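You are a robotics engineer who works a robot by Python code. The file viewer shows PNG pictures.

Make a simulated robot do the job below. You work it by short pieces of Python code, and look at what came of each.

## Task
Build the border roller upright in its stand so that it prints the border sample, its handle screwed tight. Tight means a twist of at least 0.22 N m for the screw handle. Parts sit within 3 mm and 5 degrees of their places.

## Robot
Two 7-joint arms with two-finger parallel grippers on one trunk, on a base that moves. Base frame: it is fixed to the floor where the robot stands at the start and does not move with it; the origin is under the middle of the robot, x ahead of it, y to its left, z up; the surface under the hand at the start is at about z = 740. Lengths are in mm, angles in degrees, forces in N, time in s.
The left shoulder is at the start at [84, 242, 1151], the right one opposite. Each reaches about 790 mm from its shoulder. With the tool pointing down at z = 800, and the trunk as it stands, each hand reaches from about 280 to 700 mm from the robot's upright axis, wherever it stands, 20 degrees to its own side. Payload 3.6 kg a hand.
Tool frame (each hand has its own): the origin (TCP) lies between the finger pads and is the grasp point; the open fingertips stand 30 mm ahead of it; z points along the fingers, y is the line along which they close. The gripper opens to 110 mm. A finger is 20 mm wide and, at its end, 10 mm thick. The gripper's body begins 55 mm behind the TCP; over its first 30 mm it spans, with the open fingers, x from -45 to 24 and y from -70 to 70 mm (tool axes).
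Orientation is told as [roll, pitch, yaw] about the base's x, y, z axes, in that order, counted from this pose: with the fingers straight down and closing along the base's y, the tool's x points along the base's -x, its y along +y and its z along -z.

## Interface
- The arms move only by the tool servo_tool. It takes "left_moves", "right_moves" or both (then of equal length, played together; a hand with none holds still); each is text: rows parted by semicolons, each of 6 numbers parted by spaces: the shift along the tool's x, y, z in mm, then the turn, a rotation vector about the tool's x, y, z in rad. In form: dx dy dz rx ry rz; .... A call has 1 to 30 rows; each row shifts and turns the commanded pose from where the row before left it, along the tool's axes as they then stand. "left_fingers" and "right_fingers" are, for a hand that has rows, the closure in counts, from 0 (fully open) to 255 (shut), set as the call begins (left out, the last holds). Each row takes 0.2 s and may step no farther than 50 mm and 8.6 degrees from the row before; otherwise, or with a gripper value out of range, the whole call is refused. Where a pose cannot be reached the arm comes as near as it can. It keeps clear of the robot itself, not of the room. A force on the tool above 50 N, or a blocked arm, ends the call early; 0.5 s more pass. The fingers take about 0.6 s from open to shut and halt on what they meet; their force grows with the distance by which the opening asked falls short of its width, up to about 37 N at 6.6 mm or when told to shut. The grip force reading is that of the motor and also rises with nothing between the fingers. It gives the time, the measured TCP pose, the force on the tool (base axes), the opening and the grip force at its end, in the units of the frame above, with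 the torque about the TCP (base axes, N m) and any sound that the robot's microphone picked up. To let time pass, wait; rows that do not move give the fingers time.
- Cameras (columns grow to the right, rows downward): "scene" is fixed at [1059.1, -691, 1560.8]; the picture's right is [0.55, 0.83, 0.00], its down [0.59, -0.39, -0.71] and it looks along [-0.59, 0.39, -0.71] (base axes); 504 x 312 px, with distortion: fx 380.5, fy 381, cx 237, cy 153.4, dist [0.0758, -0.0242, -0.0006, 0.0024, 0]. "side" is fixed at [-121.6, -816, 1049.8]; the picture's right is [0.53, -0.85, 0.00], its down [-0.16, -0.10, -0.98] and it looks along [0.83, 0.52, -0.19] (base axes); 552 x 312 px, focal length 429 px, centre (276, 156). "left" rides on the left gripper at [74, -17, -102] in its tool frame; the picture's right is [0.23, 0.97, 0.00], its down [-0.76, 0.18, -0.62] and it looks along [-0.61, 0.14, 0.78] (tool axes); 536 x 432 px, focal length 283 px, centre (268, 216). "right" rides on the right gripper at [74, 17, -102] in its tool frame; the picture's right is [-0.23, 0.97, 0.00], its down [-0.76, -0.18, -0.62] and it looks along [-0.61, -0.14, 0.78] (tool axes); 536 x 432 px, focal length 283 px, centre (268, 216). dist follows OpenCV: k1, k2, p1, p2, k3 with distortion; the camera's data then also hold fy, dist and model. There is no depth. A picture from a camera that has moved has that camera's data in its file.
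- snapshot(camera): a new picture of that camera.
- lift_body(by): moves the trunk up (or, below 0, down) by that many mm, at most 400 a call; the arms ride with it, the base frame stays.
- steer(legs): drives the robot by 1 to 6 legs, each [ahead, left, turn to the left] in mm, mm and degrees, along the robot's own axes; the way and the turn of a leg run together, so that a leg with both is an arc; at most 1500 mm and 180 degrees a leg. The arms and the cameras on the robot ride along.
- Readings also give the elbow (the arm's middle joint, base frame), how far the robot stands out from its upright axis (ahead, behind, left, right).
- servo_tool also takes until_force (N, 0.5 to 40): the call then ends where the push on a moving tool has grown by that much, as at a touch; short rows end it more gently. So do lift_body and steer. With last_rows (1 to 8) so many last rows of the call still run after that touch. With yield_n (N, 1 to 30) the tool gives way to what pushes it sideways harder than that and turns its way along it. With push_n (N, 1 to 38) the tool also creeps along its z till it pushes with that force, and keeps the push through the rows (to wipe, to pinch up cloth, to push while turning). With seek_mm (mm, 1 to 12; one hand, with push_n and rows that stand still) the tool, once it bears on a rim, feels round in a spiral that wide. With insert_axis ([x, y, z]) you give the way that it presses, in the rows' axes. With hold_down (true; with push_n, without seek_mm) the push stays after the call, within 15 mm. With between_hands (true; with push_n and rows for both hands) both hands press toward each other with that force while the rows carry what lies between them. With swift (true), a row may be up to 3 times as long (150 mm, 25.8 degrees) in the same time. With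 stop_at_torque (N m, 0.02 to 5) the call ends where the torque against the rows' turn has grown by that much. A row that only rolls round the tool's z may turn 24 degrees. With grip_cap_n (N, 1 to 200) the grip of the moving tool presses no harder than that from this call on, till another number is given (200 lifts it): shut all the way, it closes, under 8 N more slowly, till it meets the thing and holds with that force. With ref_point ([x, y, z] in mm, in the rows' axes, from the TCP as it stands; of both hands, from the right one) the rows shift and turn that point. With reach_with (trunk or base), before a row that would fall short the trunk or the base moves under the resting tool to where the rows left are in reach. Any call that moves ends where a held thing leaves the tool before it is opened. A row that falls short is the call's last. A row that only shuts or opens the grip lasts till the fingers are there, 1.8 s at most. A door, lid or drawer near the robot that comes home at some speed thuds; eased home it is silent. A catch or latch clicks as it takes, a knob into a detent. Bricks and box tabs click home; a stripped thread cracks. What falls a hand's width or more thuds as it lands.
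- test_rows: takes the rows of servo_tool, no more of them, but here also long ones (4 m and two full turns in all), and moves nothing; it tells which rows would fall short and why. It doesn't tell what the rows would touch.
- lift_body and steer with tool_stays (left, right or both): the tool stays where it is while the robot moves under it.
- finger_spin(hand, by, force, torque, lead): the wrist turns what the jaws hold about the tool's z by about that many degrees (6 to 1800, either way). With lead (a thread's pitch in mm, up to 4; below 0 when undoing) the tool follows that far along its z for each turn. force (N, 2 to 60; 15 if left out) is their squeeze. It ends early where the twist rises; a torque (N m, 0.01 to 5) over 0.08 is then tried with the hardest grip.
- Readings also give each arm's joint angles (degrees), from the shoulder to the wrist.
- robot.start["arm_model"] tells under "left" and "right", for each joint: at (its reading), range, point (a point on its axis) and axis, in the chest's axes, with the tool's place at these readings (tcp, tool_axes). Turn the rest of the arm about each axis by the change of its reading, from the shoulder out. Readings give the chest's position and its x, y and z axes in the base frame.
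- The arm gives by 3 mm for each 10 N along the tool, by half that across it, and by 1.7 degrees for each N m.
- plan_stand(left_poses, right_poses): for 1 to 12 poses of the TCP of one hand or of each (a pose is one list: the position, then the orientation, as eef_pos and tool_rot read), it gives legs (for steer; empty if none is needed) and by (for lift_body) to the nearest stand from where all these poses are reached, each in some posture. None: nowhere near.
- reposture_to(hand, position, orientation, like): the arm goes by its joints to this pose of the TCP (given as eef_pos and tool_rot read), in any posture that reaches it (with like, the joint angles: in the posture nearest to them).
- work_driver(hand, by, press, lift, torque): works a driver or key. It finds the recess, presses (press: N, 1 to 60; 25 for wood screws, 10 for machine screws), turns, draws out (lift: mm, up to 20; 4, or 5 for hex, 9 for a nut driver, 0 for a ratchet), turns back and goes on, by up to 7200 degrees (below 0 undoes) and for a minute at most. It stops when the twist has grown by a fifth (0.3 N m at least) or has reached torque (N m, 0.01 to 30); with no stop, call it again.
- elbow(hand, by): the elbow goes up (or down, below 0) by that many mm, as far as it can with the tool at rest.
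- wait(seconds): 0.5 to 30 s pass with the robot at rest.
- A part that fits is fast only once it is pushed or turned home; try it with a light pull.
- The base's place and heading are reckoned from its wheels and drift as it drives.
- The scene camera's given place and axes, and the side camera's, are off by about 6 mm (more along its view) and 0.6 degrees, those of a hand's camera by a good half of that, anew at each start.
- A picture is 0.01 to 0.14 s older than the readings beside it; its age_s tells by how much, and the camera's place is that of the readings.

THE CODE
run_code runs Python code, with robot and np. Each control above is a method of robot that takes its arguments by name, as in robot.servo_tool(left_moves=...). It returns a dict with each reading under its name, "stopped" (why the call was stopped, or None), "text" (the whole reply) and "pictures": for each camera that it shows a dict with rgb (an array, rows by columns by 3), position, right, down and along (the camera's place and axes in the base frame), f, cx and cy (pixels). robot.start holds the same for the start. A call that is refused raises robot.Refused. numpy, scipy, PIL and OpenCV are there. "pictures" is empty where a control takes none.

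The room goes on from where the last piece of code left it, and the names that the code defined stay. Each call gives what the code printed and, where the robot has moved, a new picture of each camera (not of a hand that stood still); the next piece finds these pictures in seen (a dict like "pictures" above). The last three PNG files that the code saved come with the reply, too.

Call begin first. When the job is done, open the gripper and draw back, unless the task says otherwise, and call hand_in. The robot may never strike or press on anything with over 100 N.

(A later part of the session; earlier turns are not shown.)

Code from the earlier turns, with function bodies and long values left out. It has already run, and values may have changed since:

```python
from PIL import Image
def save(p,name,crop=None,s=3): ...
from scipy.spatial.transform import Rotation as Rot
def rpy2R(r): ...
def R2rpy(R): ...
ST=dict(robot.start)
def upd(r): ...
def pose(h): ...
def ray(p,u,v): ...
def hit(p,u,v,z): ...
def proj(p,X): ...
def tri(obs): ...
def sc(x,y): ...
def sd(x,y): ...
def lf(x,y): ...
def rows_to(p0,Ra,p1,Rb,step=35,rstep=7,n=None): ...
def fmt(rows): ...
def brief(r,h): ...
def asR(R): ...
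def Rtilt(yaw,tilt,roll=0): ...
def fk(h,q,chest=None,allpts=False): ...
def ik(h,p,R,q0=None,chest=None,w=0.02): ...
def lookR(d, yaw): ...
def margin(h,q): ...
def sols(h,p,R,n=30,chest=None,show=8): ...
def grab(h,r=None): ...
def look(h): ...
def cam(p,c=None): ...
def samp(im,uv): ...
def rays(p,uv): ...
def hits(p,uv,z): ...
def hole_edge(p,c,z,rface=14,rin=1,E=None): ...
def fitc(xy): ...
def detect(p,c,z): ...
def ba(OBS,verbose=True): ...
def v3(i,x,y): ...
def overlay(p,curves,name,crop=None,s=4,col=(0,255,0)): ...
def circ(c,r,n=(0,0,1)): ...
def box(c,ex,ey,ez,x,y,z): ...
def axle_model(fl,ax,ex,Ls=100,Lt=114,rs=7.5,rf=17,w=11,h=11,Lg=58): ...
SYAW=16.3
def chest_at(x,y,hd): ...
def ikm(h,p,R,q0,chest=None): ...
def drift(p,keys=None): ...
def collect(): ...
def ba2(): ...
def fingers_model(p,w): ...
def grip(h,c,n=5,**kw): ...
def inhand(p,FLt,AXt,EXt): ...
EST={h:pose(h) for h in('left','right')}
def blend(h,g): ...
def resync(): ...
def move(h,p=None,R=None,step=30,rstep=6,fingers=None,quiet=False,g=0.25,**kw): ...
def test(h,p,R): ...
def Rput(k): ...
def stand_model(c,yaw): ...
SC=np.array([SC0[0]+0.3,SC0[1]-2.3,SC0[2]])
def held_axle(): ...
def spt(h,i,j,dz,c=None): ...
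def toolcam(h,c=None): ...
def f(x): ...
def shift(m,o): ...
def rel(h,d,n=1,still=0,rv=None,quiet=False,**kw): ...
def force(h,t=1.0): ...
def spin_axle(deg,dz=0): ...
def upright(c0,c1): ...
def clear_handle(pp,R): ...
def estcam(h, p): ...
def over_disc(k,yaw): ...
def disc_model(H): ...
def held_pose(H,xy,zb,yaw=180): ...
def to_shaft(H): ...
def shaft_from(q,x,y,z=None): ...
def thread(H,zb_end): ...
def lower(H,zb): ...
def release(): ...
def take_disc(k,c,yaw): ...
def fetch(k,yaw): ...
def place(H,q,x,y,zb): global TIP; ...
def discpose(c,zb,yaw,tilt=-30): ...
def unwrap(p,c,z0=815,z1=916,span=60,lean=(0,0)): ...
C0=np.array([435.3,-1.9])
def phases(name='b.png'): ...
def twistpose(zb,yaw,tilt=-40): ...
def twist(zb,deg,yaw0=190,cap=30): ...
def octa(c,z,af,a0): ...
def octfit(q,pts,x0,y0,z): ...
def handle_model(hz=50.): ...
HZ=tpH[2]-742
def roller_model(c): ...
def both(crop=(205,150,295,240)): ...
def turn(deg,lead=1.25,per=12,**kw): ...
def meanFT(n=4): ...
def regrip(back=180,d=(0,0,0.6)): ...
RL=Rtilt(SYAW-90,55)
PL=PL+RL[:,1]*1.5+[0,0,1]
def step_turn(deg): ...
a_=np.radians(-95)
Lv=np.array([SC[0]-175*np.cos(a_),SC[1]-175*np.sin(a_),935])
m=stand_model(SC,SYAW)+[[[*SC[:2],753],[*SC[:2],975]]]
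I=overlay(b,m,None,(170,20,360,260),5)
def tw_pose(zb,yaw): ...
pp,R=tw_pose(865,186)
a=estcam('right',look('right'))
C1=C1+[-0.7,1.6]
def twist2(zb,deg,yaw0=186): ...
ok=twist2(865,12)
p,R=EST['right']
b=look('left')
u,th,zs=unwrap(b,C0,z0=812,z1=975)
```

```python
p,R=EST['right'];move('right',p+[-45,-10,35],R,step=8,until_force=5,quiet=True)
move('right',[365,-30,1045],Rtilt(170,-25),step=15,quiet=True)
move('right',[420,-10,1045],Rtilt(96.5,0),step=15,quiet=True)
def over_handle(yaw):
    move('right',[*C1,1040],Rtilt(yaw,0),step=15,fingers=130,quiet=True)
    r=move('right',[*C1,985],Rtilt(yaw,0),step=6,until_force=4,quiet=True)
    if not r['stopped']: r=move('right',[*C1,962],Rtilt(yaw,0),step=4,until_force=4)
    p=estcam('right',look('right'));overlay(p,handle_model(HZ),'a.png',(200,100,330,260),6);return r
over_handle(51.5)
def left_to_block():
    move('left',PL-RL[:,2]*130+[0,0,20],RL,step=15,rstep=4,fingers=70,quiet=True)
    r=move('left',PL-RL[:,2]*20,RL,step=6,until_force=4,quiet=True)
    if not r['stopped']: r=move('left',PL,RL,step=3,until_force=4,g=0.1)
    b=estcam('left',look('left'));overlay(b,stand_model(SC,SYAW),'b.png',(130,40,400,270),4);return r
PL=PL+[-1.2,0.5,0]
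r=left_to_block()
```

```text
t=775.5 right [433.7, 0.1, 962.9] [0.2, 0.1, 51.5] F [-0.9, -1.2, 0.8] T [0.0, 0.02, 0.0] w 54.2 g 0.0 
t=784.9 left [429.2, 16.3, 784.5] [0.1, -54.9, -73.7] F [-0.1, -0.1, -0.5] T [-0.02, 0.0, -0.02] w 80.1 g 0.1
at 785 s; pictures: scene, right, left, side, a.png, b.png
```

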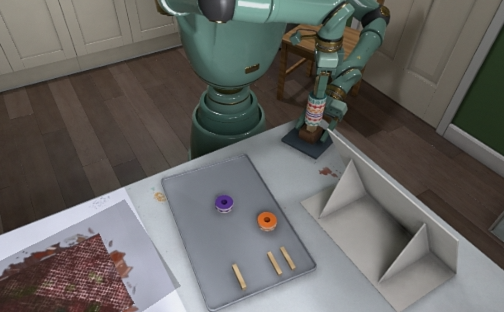

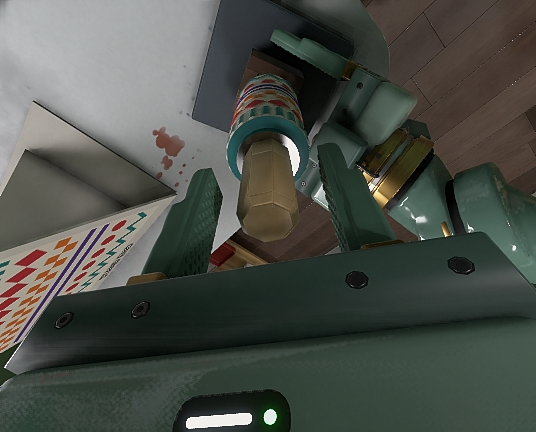

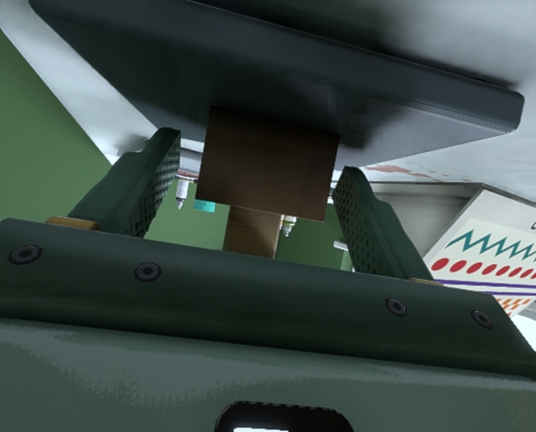

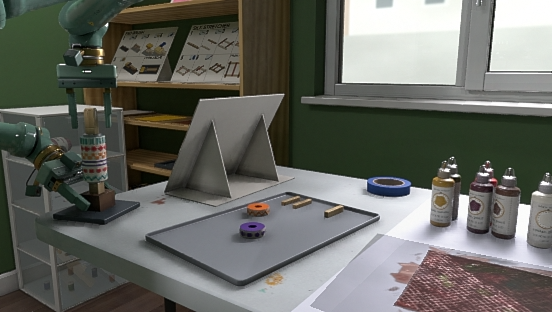

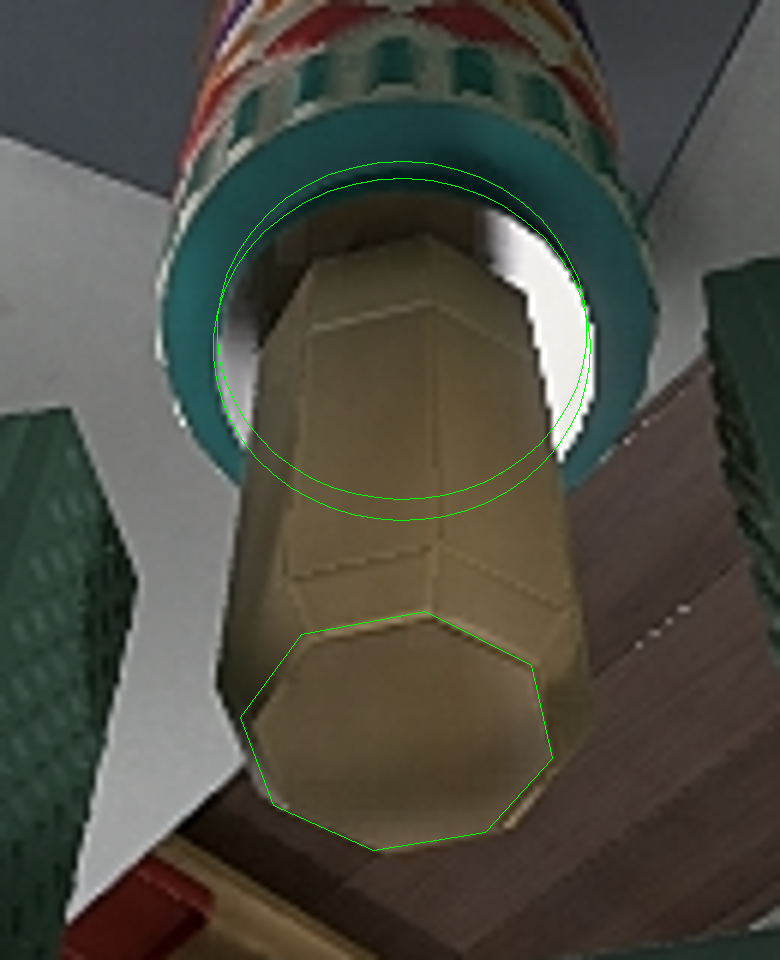

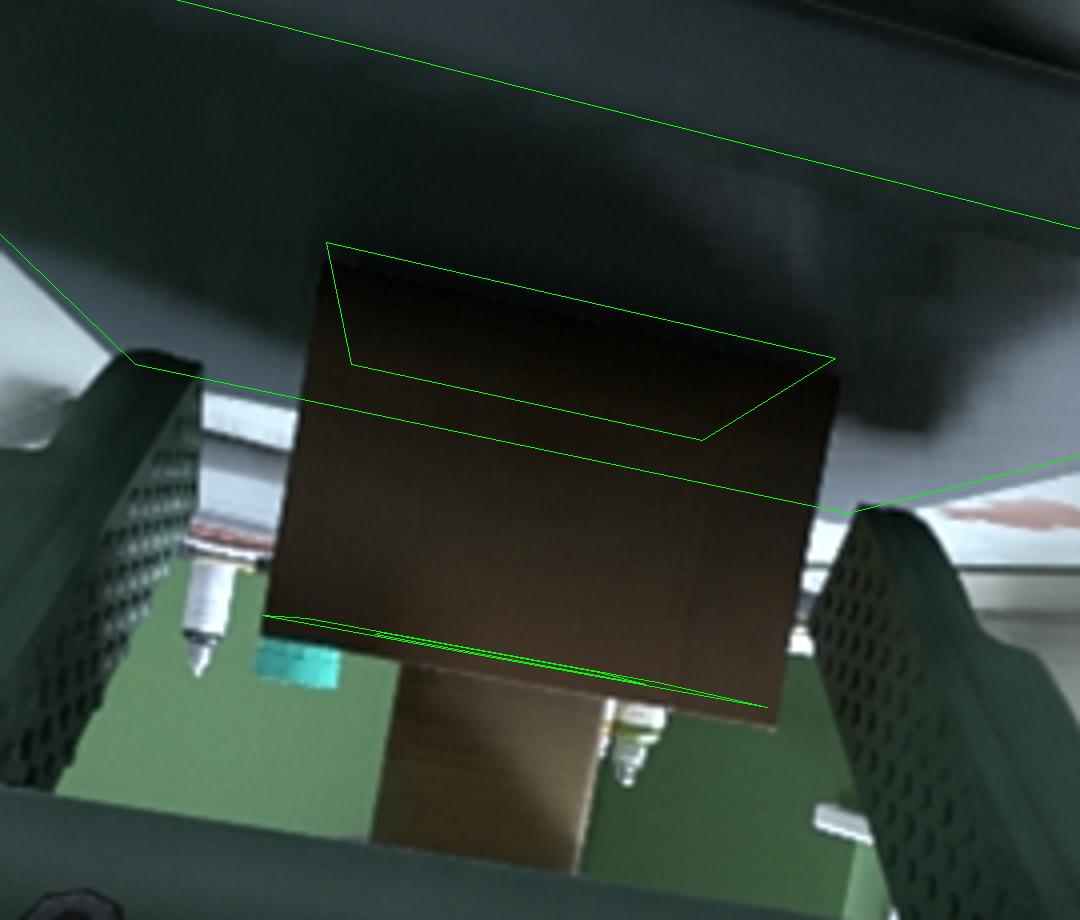

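```python
grip('left',255,7,grip_cap_n=7);grip('left',255,3,grip_cap_n=12)
grip('right',255,6,grip_cap_n=12);grip('right',255,3,grip_cap_n=200)
for i in range(15):
    rows=[[0,0,-1.25*1.5/360,0,0,-np.radians(1.5)]]*6
    r=upd(robot.servo_tool(right_moves=fmt(rows)));print(r['right_tool_rot'][2],r['right_ft_torque'],r['right_ft_force'],r['right_width'],r['stopped'])
    if r['stopped'] or abs(r['right_ft_torque'][2])>0.5: break
grip('right',130,4);EST['right']=pose('right')
def left_off():
    grip('left',70,5,grip_cap_n=200)
    EST['left']=pose('left');p,R=EST['left']
    move('left',p-R[:,2]*80,R,step=6,until_force=5,quiet=True)
    move('left',p-R[:,2]*140+[0,0,30],R,step=15,fingers=0,quiet=True)
    move('left',Lv,Rtilt(-95,52),step=15,quiet=True)
def show():
    b=look('left');overlay(b,[],None,(170,20,360,260),5).rotate(180).save('b.png')
    u,th,zs=unwrap(b,C0,z0=812,z1=920);Image.fromarray(u.astype(np.uint8)).save('c.png')
left_off();show()
```

```text
t=789.0 left [429.0, 16.4, 784.4] [-0.1, -54.9, -73.7] F [-0.2, 0.1, -0.3] T [0.1, -0.04, -0.12] w 51.8 g 7.1 
t=789.7 left [429.0, 16.4, 784.5] [-0.2, -54.9, -73.7] F [1.1, 1.8, 0.1] T [0.12, -0.07, -0.13] w 52.0 g 11.2 
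t=792.9 right [433.7, 0.5, 962.2] [0.2, 0.0, 51.5] F [-0.3, 0.1, 0.5] T [-0.02, -0.03, 0.0] w 27.7 g 9.8 
t=793.6 right [434.0, -0.1, 962.2] [0.3, 0.0, 51.5] F [-0.1, 1.1, 0.6] T [0.06, -0.01, 0.01] w 27.1 g 35.0 
60.3 [0.05, -0.03, -0.25] [-1.6, 0.9, 1.9] 27.1 None
69.2 [-0.08, -0.01, -0.25] [0.2, -1.7, 2.0] 27.1 None
78.1 [0.0, 0.01, -0.19] [0.3, -1.2, 1.3] 27.1 None
87.3 [0.04, 0.04, -0.22] [-1.0, -1.4, 1.8] 27.1 None
96.4 [0.08, 0.02, -0.18] [-0.6, 0.2, 1.3] 27.1 None
105.2 [0.03, 0.04, -0.17] [0.1, 1.3, 0.4] 27.1 None
114.3 [0.05, -0.11, -0.16] [1.6, -0.3, 1.1] 27.1 None
123.3 [0.01, -0.09, -0.14] [0.8, 0.5, 3.3] 27.1 None
132.2 [0.01, -0.06, -0.13] [1.9, 0.0, 1.6] 27.1 None
141.3 [0.07, -0.02, -0.1] [-0.2, 1.4, 2.2] 27.1 None
150.2 [-0.05, -0.07, -0.09] [0.8, -1.1, 2.9] 27.1 None
159.5 [-0.05, -0.03, -0.04] [1.0, 0.0, 1.7] 27.1 None
168.7 [0.01, 0.1, -0.05] [0.2, 0.4, 1.4] 27.1 None
177.5 [0.11, 0.0, -0.09] [0.7, 1.4, 1.3] 27.1 None
-173.4 [-0.08, -0.01, -0.02] [0.5, -0.6, 0.8] 27.1 None
t=816.6 right [433.1, 0.4, 962.5] [0.1, 0.0, -173.4] F [0.7, 0.1, -0.1] T [-0.03, 0.0, 0.0] w 53.7 g 0.1 
t=818.0 left [429.3, 16.2, 784.4] [0.0, -55.0, -73.2] F [-0.5, 0.8, -0.3] T [0.04, 0.03, 0.01] w 80.1 g 0.0
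at 825 s; pictures: scene, right, left, side, b.png, c.png
```

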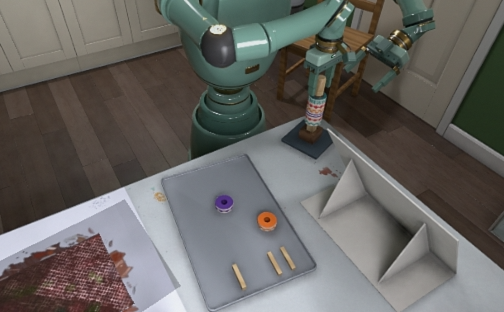

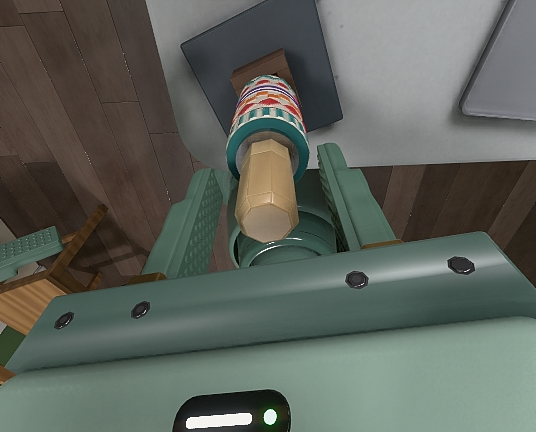

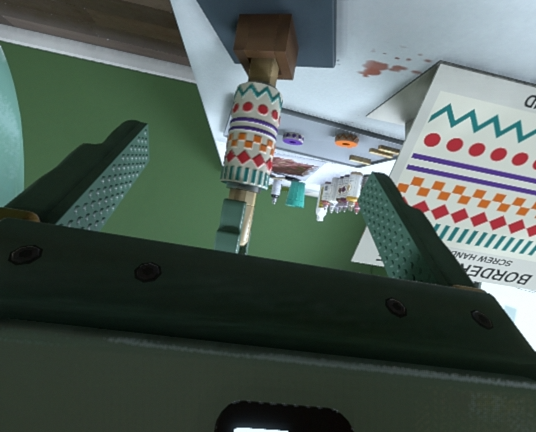

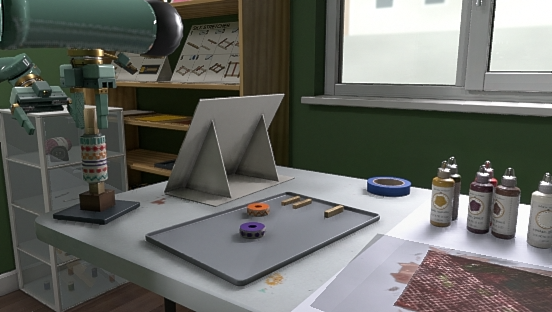

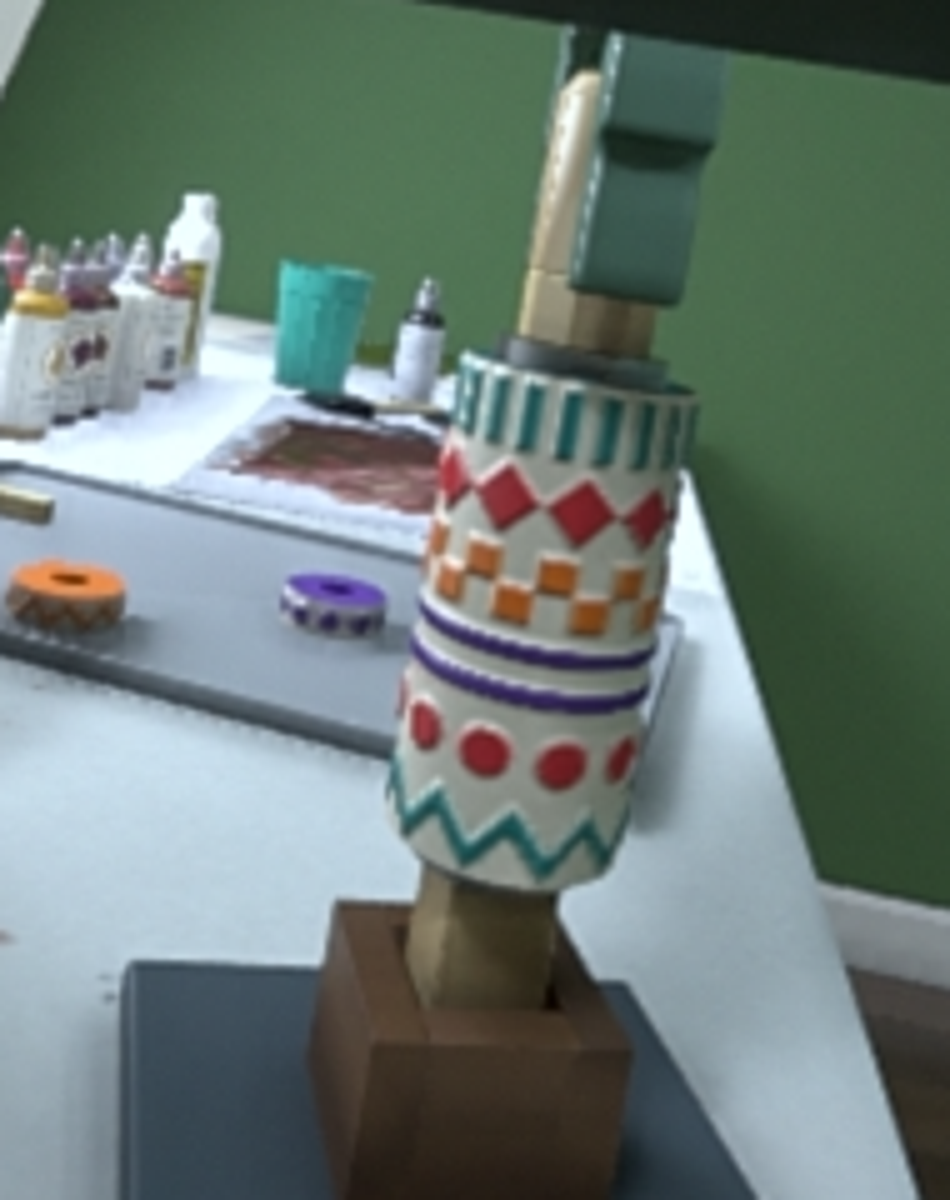

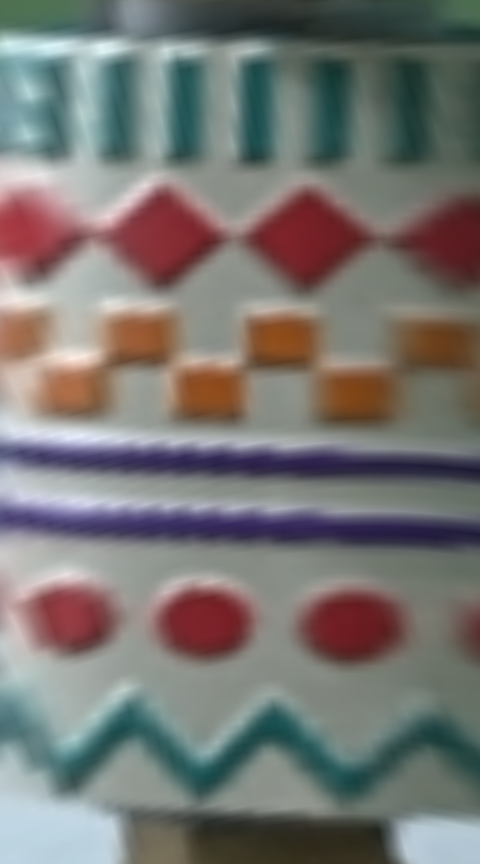

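```python
p,R=EST['right'];move('right',p+[0,0,80],R,step=10,until_force=5,quiet=True)
pp,R=tw_pose(865,186)
move('right',[345,-30,1030],R,step=15,fingers=90,quiet=True)
move('right',pp+[-65,-7,35],R,step=12,until_force=5,quiet=True)
r=move('right',pp,R,step=4,until_force=4)
ok=twist2(865,12.2);print(ok)
p,R=EST['right'];move('right',p+[-12,-3,30],R,step=5,until_force=4,g=0)
show()
```

```text
t=839.9 right [420.5, -0.5, 895.4] [0.1, 42.2, -174.3] F [0.4, 0.8, -0.2] T [-0.01, 0.02, -0.02] w 70.9 g 0.1 
t=843.4 right [419.8, 0.9, 897.7] [0.1, 42.2, -174.2] F [1.5, 0.6, 2.6] T [0.04, -0.14, -0.01] w 49.1 g 11.1 
t=844.3 right [420.2, 0.8, 897.7] [0.0, 42.1, -173.6] F [0.0, -0.7, 1.4] T [-0.02, 0.01, 0.02] w 49.1 g 11.3 STOP:stopped in row 3 (right hand): the torque grew by the amount asked; the commanded pose is now the measured one
t=845.4 right [420.1, 0.8, 897.8] [0.1, 42.0, -173.6] F [0.8, 0.5, 0.1] T [-0.04, 0.01, -0.01] w 71.5 g 0.1 
False
t=847.3 right [408.2, -3.1, 926.7] [0.1, 42.1, -173.8] F [-0.5, -0.1, 0.4] T [0.02, 0.02, -0.01] w 71.5 g 0.1
at 848 s; pictures: scene, right, side, b.png, c.png
```

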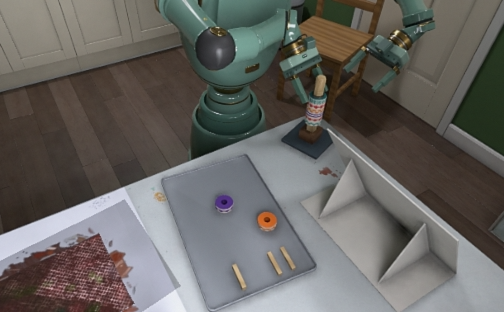

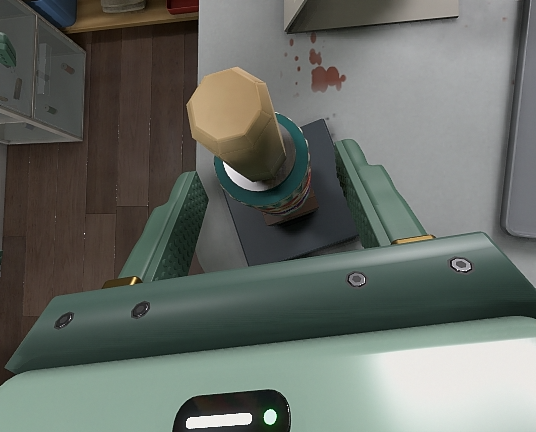

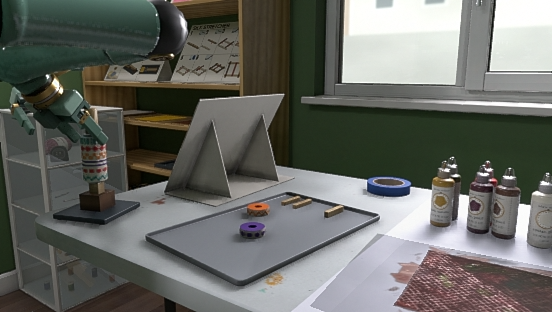

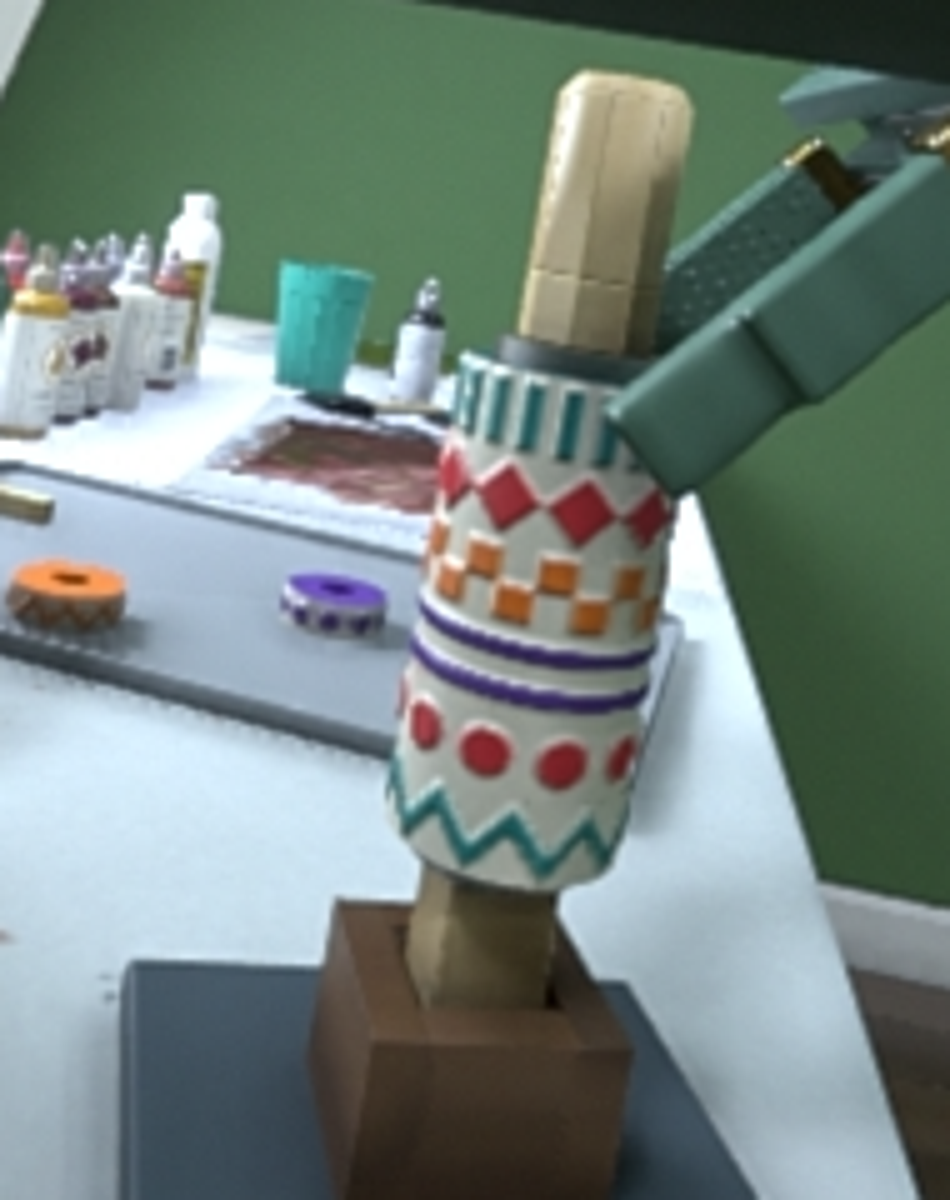

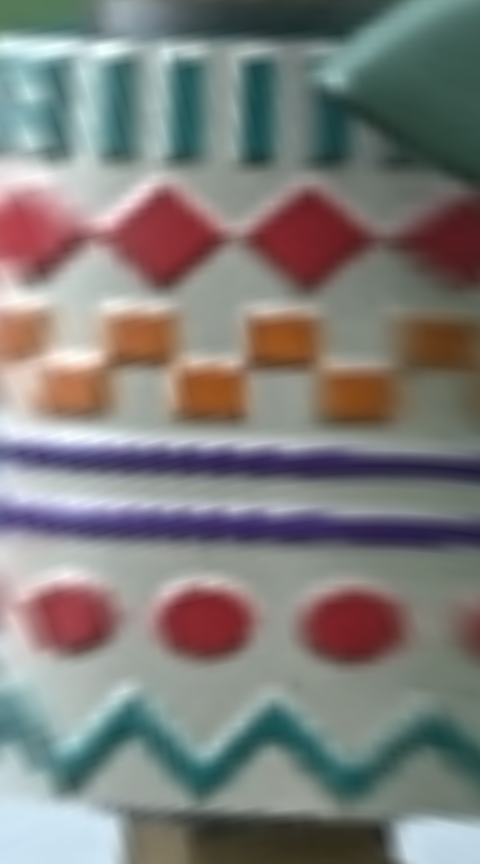

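```python
def to_handle_from_side(yaw):
    p,R=EST['right'];move('right',p+[-45,-10,35],R,step=8,until_force=5,quiet=True)
    move('right',[365,-30,1045],Rtilt(170,-25),step=15,quiet=True)
    move('right',[420,-10,1045],Rtilt(96.5,0),step=15,quiet=True)
    return over_handle(yaw)
def to_discs_from_handle(zb):
    p,R=EST['right'];move('right',p+[0,0,80],R,step=10,until_force=5,quiet=True)
    pp,R=tw_pose(zb,186)
    move('right',[345,-30,1030],R,step=15,fingers=90,quiet=True)
    move('right',pp+[-65,-7,35],R,step=12,until_force=5,quiet=True)
    return move('right',pp,R,step=4,until_force=4)
r=to_handle_from_side(7)
if not r['stopped']:
    grip('right',255,6,grip_cap_n=12);grip('right',255,3,grip_cap_n=200)
    for i in range(4):
        rows=[[0,0,-1.25*3/360,0,0,-np.radians(3)]]*15
        r=upd(robot.servo_tool(right_moves=fmt(rows),stop_at_torque=0.2));print(r['right_tool_rot'][2],r['right_ft_torque'],r['right_ft_force'],r['right_width'],r['stopped'])
        if r['stopped']: break
    grip('right',130,4);EST['right']=pose('right')
show()
```

```text
t=862.9 right [435.3, -0.2, 963.1] [-0.3, 0.2, 7.0] F [-0.8, -0.4, 0.5] T [-0.02, 0.01, -0.03] w 53.9 g 0.0 
t=866.6 right [435.3, 0.1, 963.0] [0.1, 0.0, 6.9] F [0.4, -0.6, 0.3] T [-0.03, 0.05, -0.01] w 27.5 g 10.9 
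t=867.3 right [434.8, -0.1, 963.1] [0.1, -0.1, 6.9] F [0.5, 0.3, 0.5] T [0.04, -0.07, 0.01] w 27.1 g 36.5 
51.9 [0.12, 0.02, -0.02] [0.3, 0.2, -0.4] 27.1 None
96.8 [0.16, 0.13, -0.05] [-0.7, 2.3, 1.0] 27.1 None
141.8 [0.2, -0.05, 0.0] [0.7, 1.0, 1.6] 27.1 None
-172.9 [0.19, 0.06, 0.0] [-1.3, 1.0, 0.8] 27.1 None
t=881.9 right [433.1, -0.5, 962.7] [0.1, -0.2, -172.9] F [-0.1, -0.1, -0.3] T [0.04, -0.02, 0.03] w 53.8 g 0.2
at 882 s; pictures: scene, right, side, a.png, b.png, c.png
```

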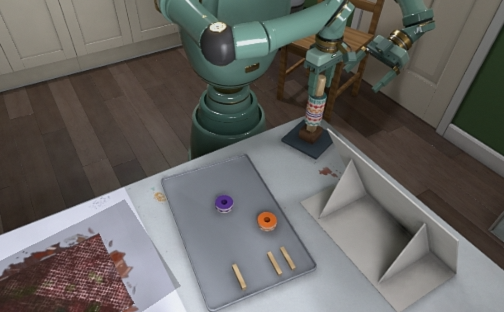

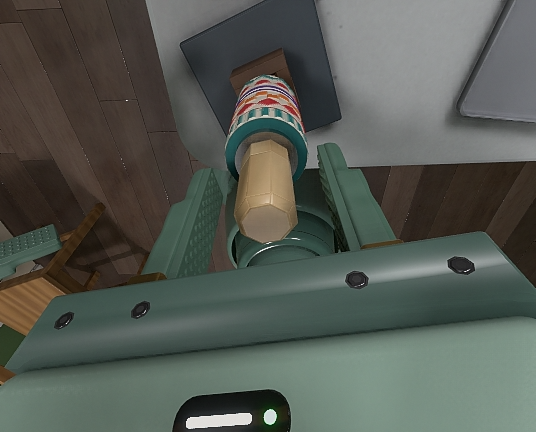

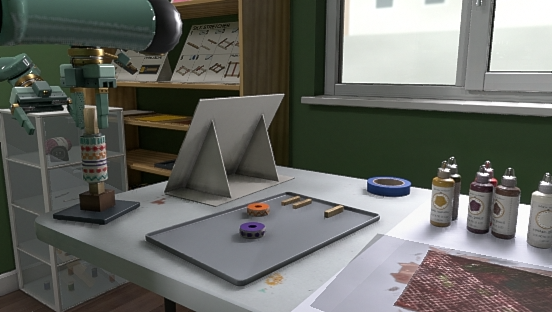

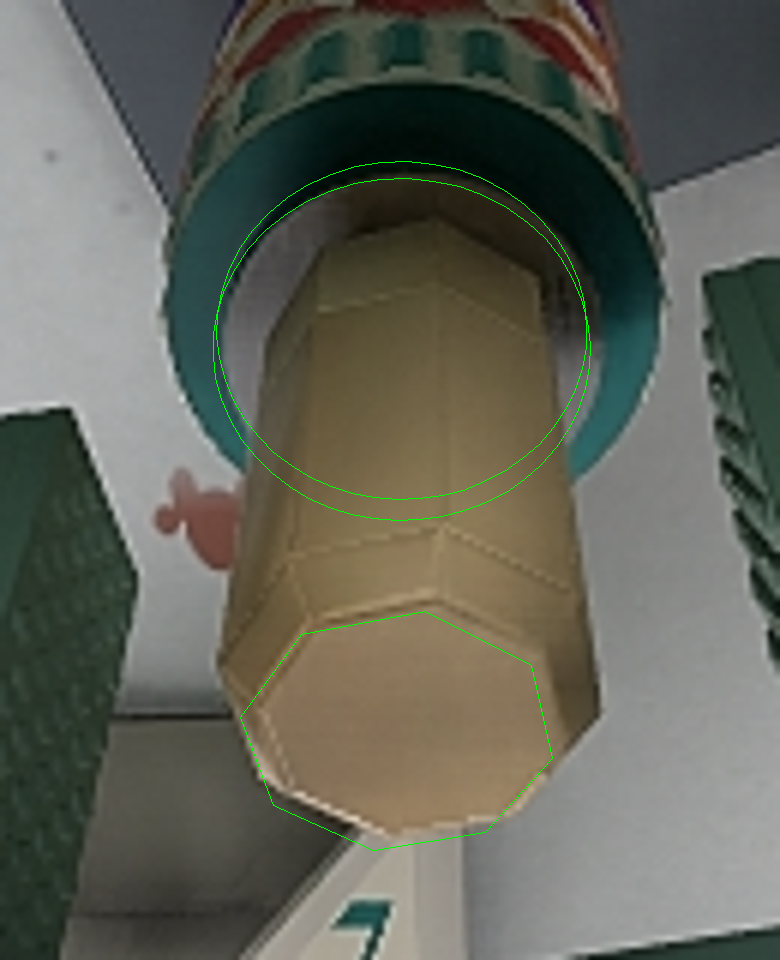

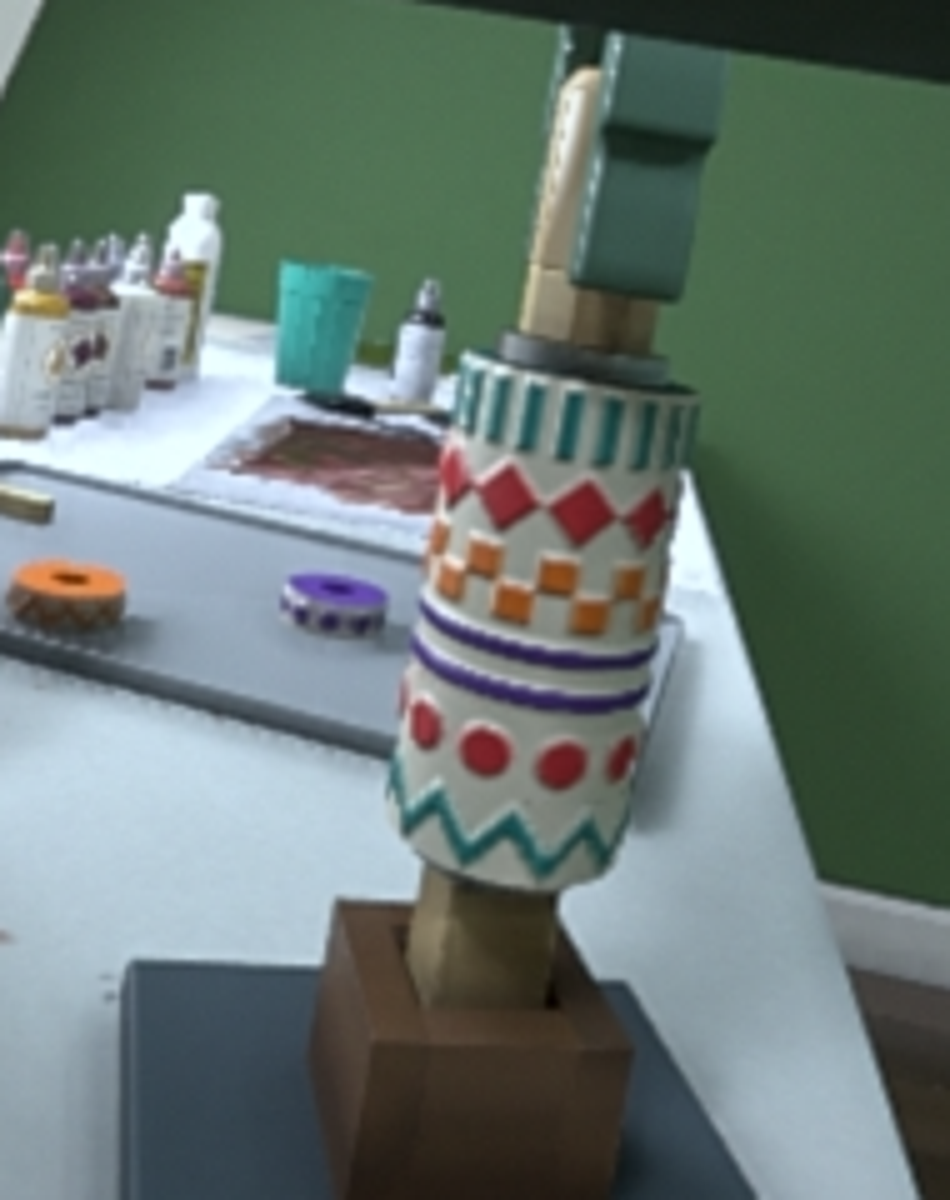

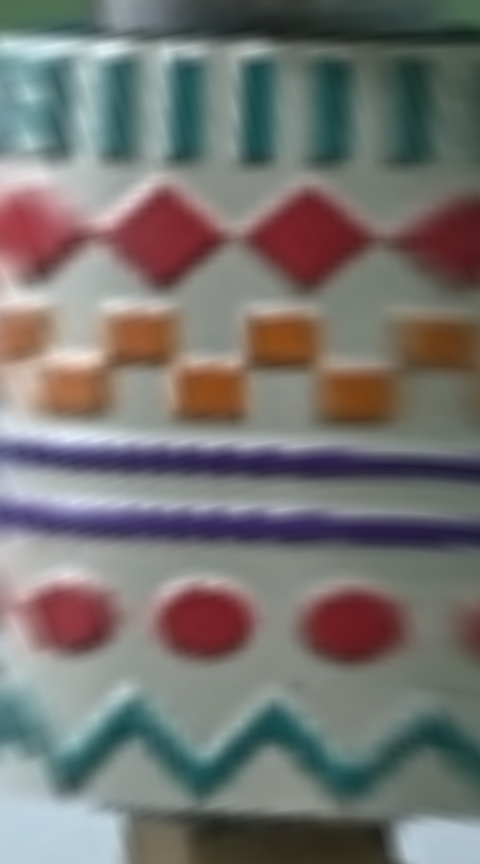

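```python
C1=np.array([434.0,0.0])
def twist2(zb,deg,yaw0=186):
    pp,R=tw_pose(zb,yaw0)
    r=move('right',pp,R,step=3,rstep=3,until_force=4,g=0,quiet=True)
    if r['stopped']: return False
    grip('right',255,6,grip_cap_n=14)
    rel('right',[0,0,0.6],quiet=True)
    p,R=EST['right'];c=np.array([*C1,p[2]]);Q=Rot.from_euler('z',deg,degrees=True).as_matrix()
    r=move('right',c+Q@(p-c),Q@R,rstep=0.8,g=0,stop_at_torque=0.15)
    grip('right',90,4);return not r['stopped']
r=to_discs_from_handle(865)
ok=twist2(865,12.2);print(ok)
p,R=EST['right'];move('right',p+[-12,-3,30],R,step=5,until_force=4,g=0)
show()
```

```text
t=896.9 right [420.9, -0.5, 895.8] [-0.2, 42.0, -174.1] F [0.2, 1.3, 0.0] T [-0.01, -0.02, 0.0] w 71.0 g 0.1 
t=900.5 right [419.9, -2.5, 896.2] [0.1, 42.0, -174.0] F [0.7, 0.0, 0.9] T [0.01, 0.05, 0.03] w 49.4 g 11.0 
t=904.7 right [421.4, -4.1, 897.1] [0.0, 42.0, -162.2] F [-0.1, 0.4, -0.7] T [0.04, -0.03, -0.02] w 49.4 g 11.4 
t=905.8 right [420.5, -4.3, 898.9] [-0.2, 41.8, -162.1] F [-0.1, 0.0, -0.6] T [0.0, 0.05, -0.01] w 71.3 g 0.0 
True
t=907.6 right [408.6, -8.0, 929.4] [-0.1, 42.0, -162.2] F [0.0, 0.2, -0.6] T [0.03, 0.02, 0.01] w 71.3 g 0.0
at 908 s; pictures: scene, right, side, b.png, c.png
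```

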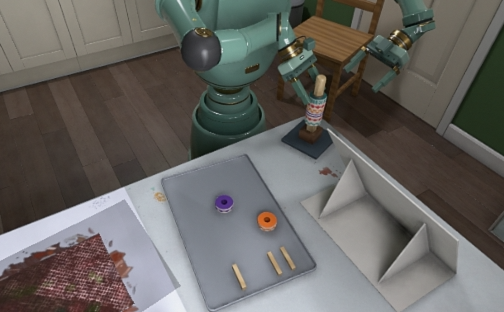

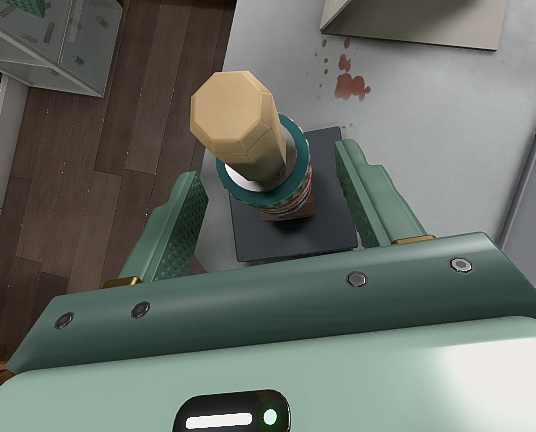

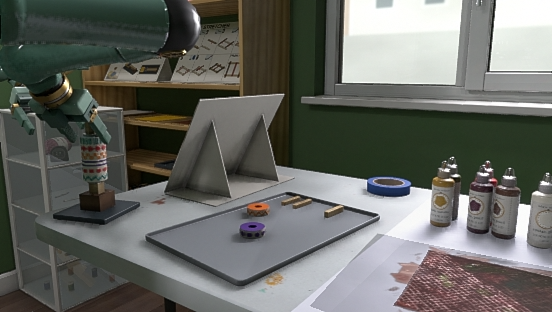

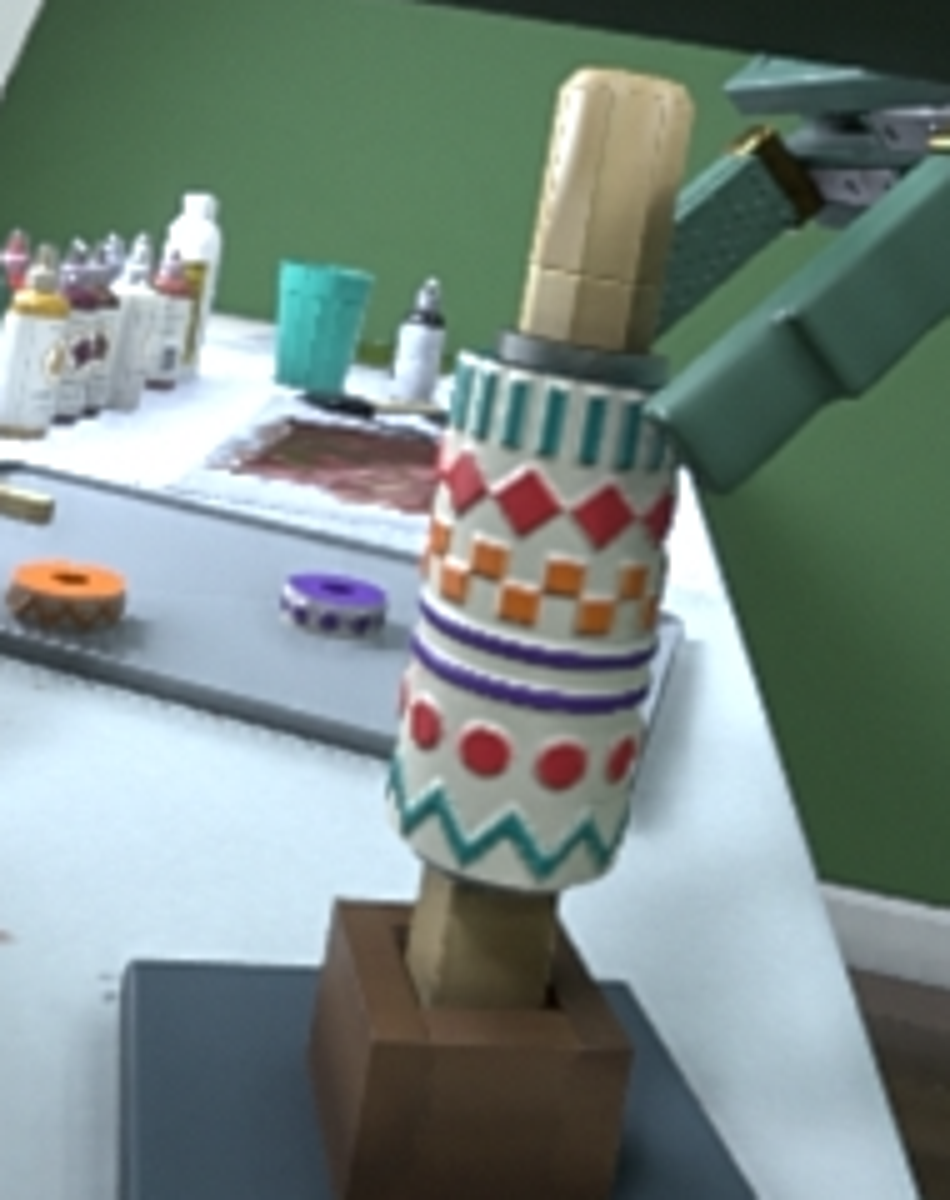

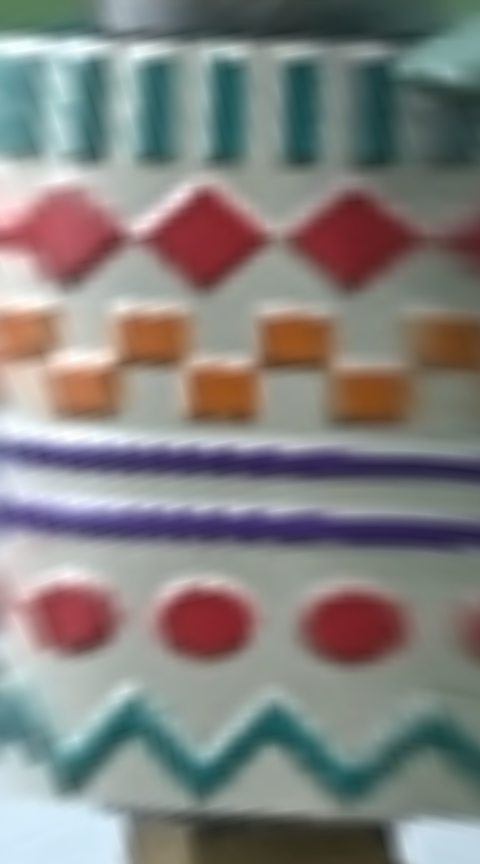

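```python
def tw_pose(zb,yaw): 
    R=Rtilt(yaw,-42);return np.array([C1[0],C1[1],zb+3.0])-R@np.array([2.,0,30]),R
ok=twist2(865,9);print(ok)
p,R=EST['right'];move('right',p+[-12,-3,30],R,step=5,until_force=4,g=0)
show()
```

```text
t=914.7 right [413.5, -3.6, 890.3] [-0.2, 42.1, -173.9] F [-0.2, -0.3, 1.7] T [-0.05, -0.03, 0.01] w 48.9 g 11.1 
t=918.4 right [413.2, -5.5, 890.0] [0.2, 42.2, -165.2] F [-0.6, 2.0, 1.7] T [0.03, 0.0, 0.01] w 49.1 g 10.9 
t=919.6 right [413.7, -5.9, 890.2] [0.2, 42.2, -165.1] F [0.3, -0.4, -0.7] T [0.0, 0.0, -0.01] w 70.7 g 0.0 
True
t=921.5 right [399.5, -9.4, 920.0] [0.2, 42.2, -165.1] F [0.7, 0.1, -0.1] T [0.03, -0.02, -0.01] w 70.7 g 0.1
at 922 s; pictures: scene, right, side, b.png, c.png
```

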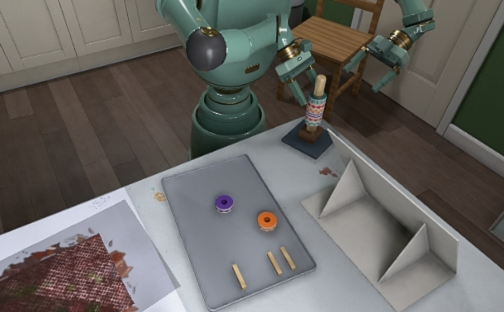

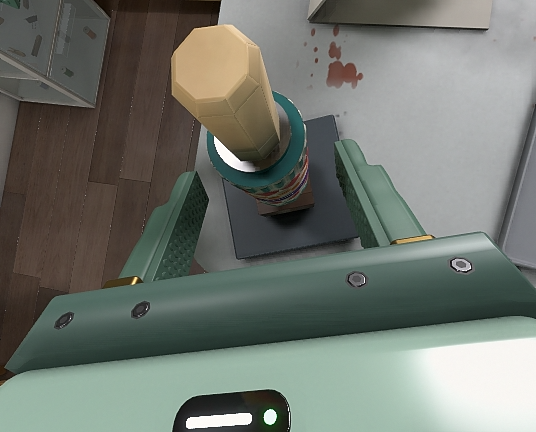

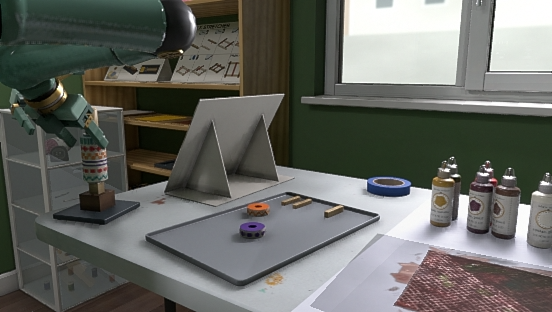

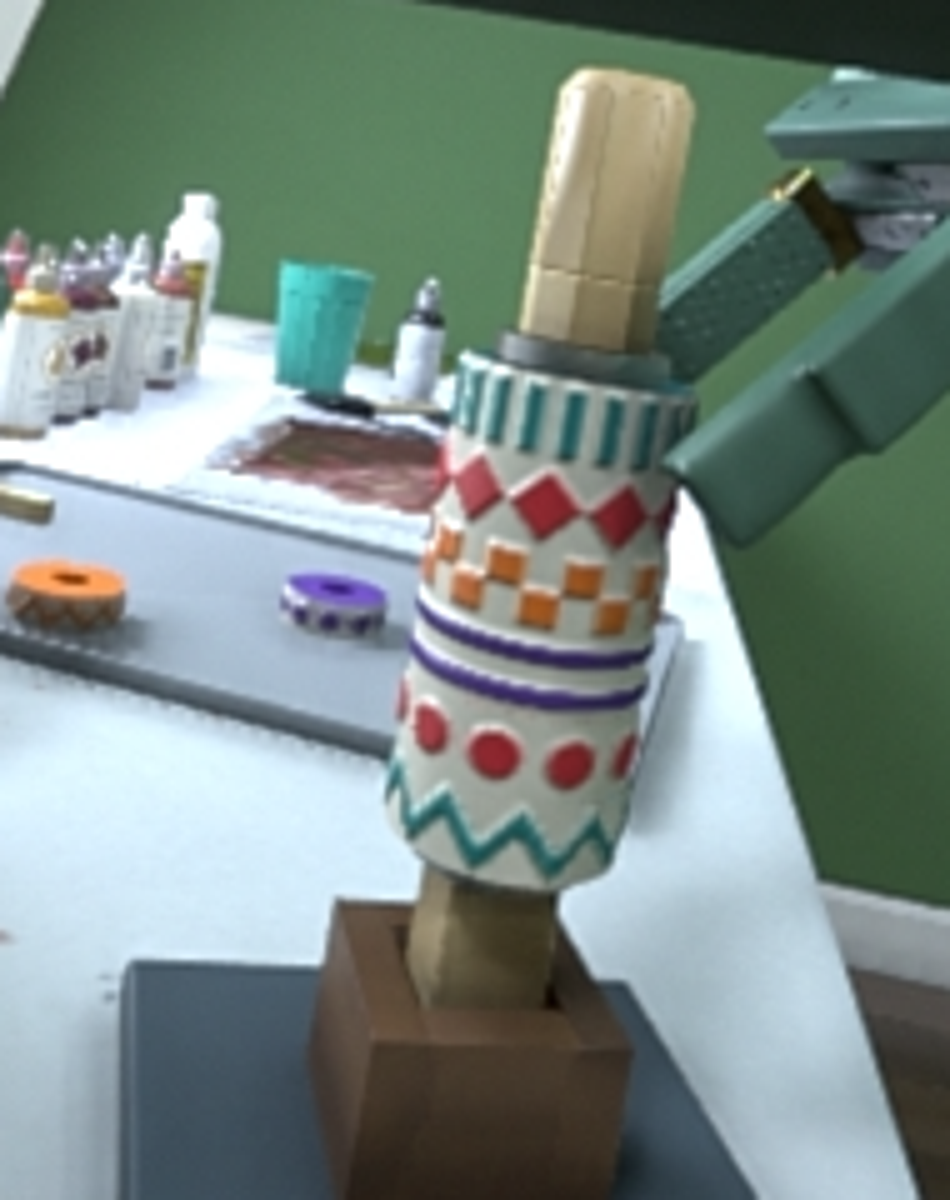

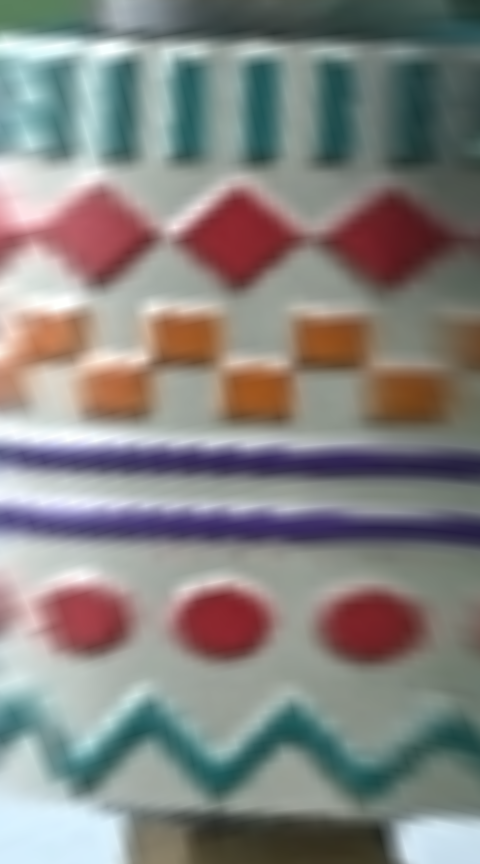

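```python
def twist2(zb,deg,yaw0=186):
    pp,R=tw_pose(zb,yaw0)
    r=move('right',pp,R,step=3,rstep=3,until_force=4,g=0,quiet=True)
    if r['stopped']: return False
    grip('right',255,6,grip_cap_n=14)
    rel('right',[0,0,1.2],quiet=True)
    p,R=EST['right'];c=np.array([*C1,p[2]]);Q=Rot.from_euler('z',deg,degrees=True).as_matrix()
    r=move('right',c+Q@(p-c),Q@R,rstep=0.8,g=0,stop_at_torque=0.15)
    rel('right',[0,0,-1.0],quiet=True)
    grip('right',90,4);return not r['stopped']
ok=twist2(865,5.5) and twist2(897,3);print(ok)
p,R=EST['right'];move('right',p+[-12,-3,20],R,step=5,until_force=4,g=0)
show()
```

```text
t=927.8 right [411.8, -3.8, 890.4] [0.1, 42.0, -174.0] F [0.4, 1.0, -0.4] T [-0.03, 0.06, 0.03] w 49.1 g 11.4 
t=930.2 right [413.4, -5.1, 889.9] [0.2, 41.8, -168.5] F [0.6, 0.6, 0.2] T [0.01, 0.07, -0.01] w 49.1 g 11.2 
t=931.9 right [412.3, -4.3, 891.1] [0.1, 41.9, -168.4] F [-0.1, 0.6, -0.2] T [0.04, 0.01, 0.01] w 71.5 g 0.1 
t=938.0 right [411.8, -1.8, 921.6] [0.0, 42.3, -173.9] F [0.1, 1.5, 1.8] T [0.05, -0.02, 0.0] w 48.2 g 11.1 
t=939.8 right [413.6, -4.3, 922.3] [-0.1, 42.0, -171.2] F [0.4, 0.4, -1.0] T [0.09, -0.06, -0.01] w 48.2 g 11.3 
t=941.6 right [413.6, -4.0, 922.0] [-0.1, 42.0, -171.1] F [-0.6, 0.2, 0.4] T [0.01, 0.02, 0.02] w 71.5 g 0.1 
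True
t=943.0 right [399.8, -6.5, 941.2] [-0.1, 42.0, -171.1] F [-0.2, -0.2, 0.5] T [0.01, 0.03, -0.05] w 71.5 g 0.2
at 944 s; pictures: scene, right, side, b.png, c.png
```

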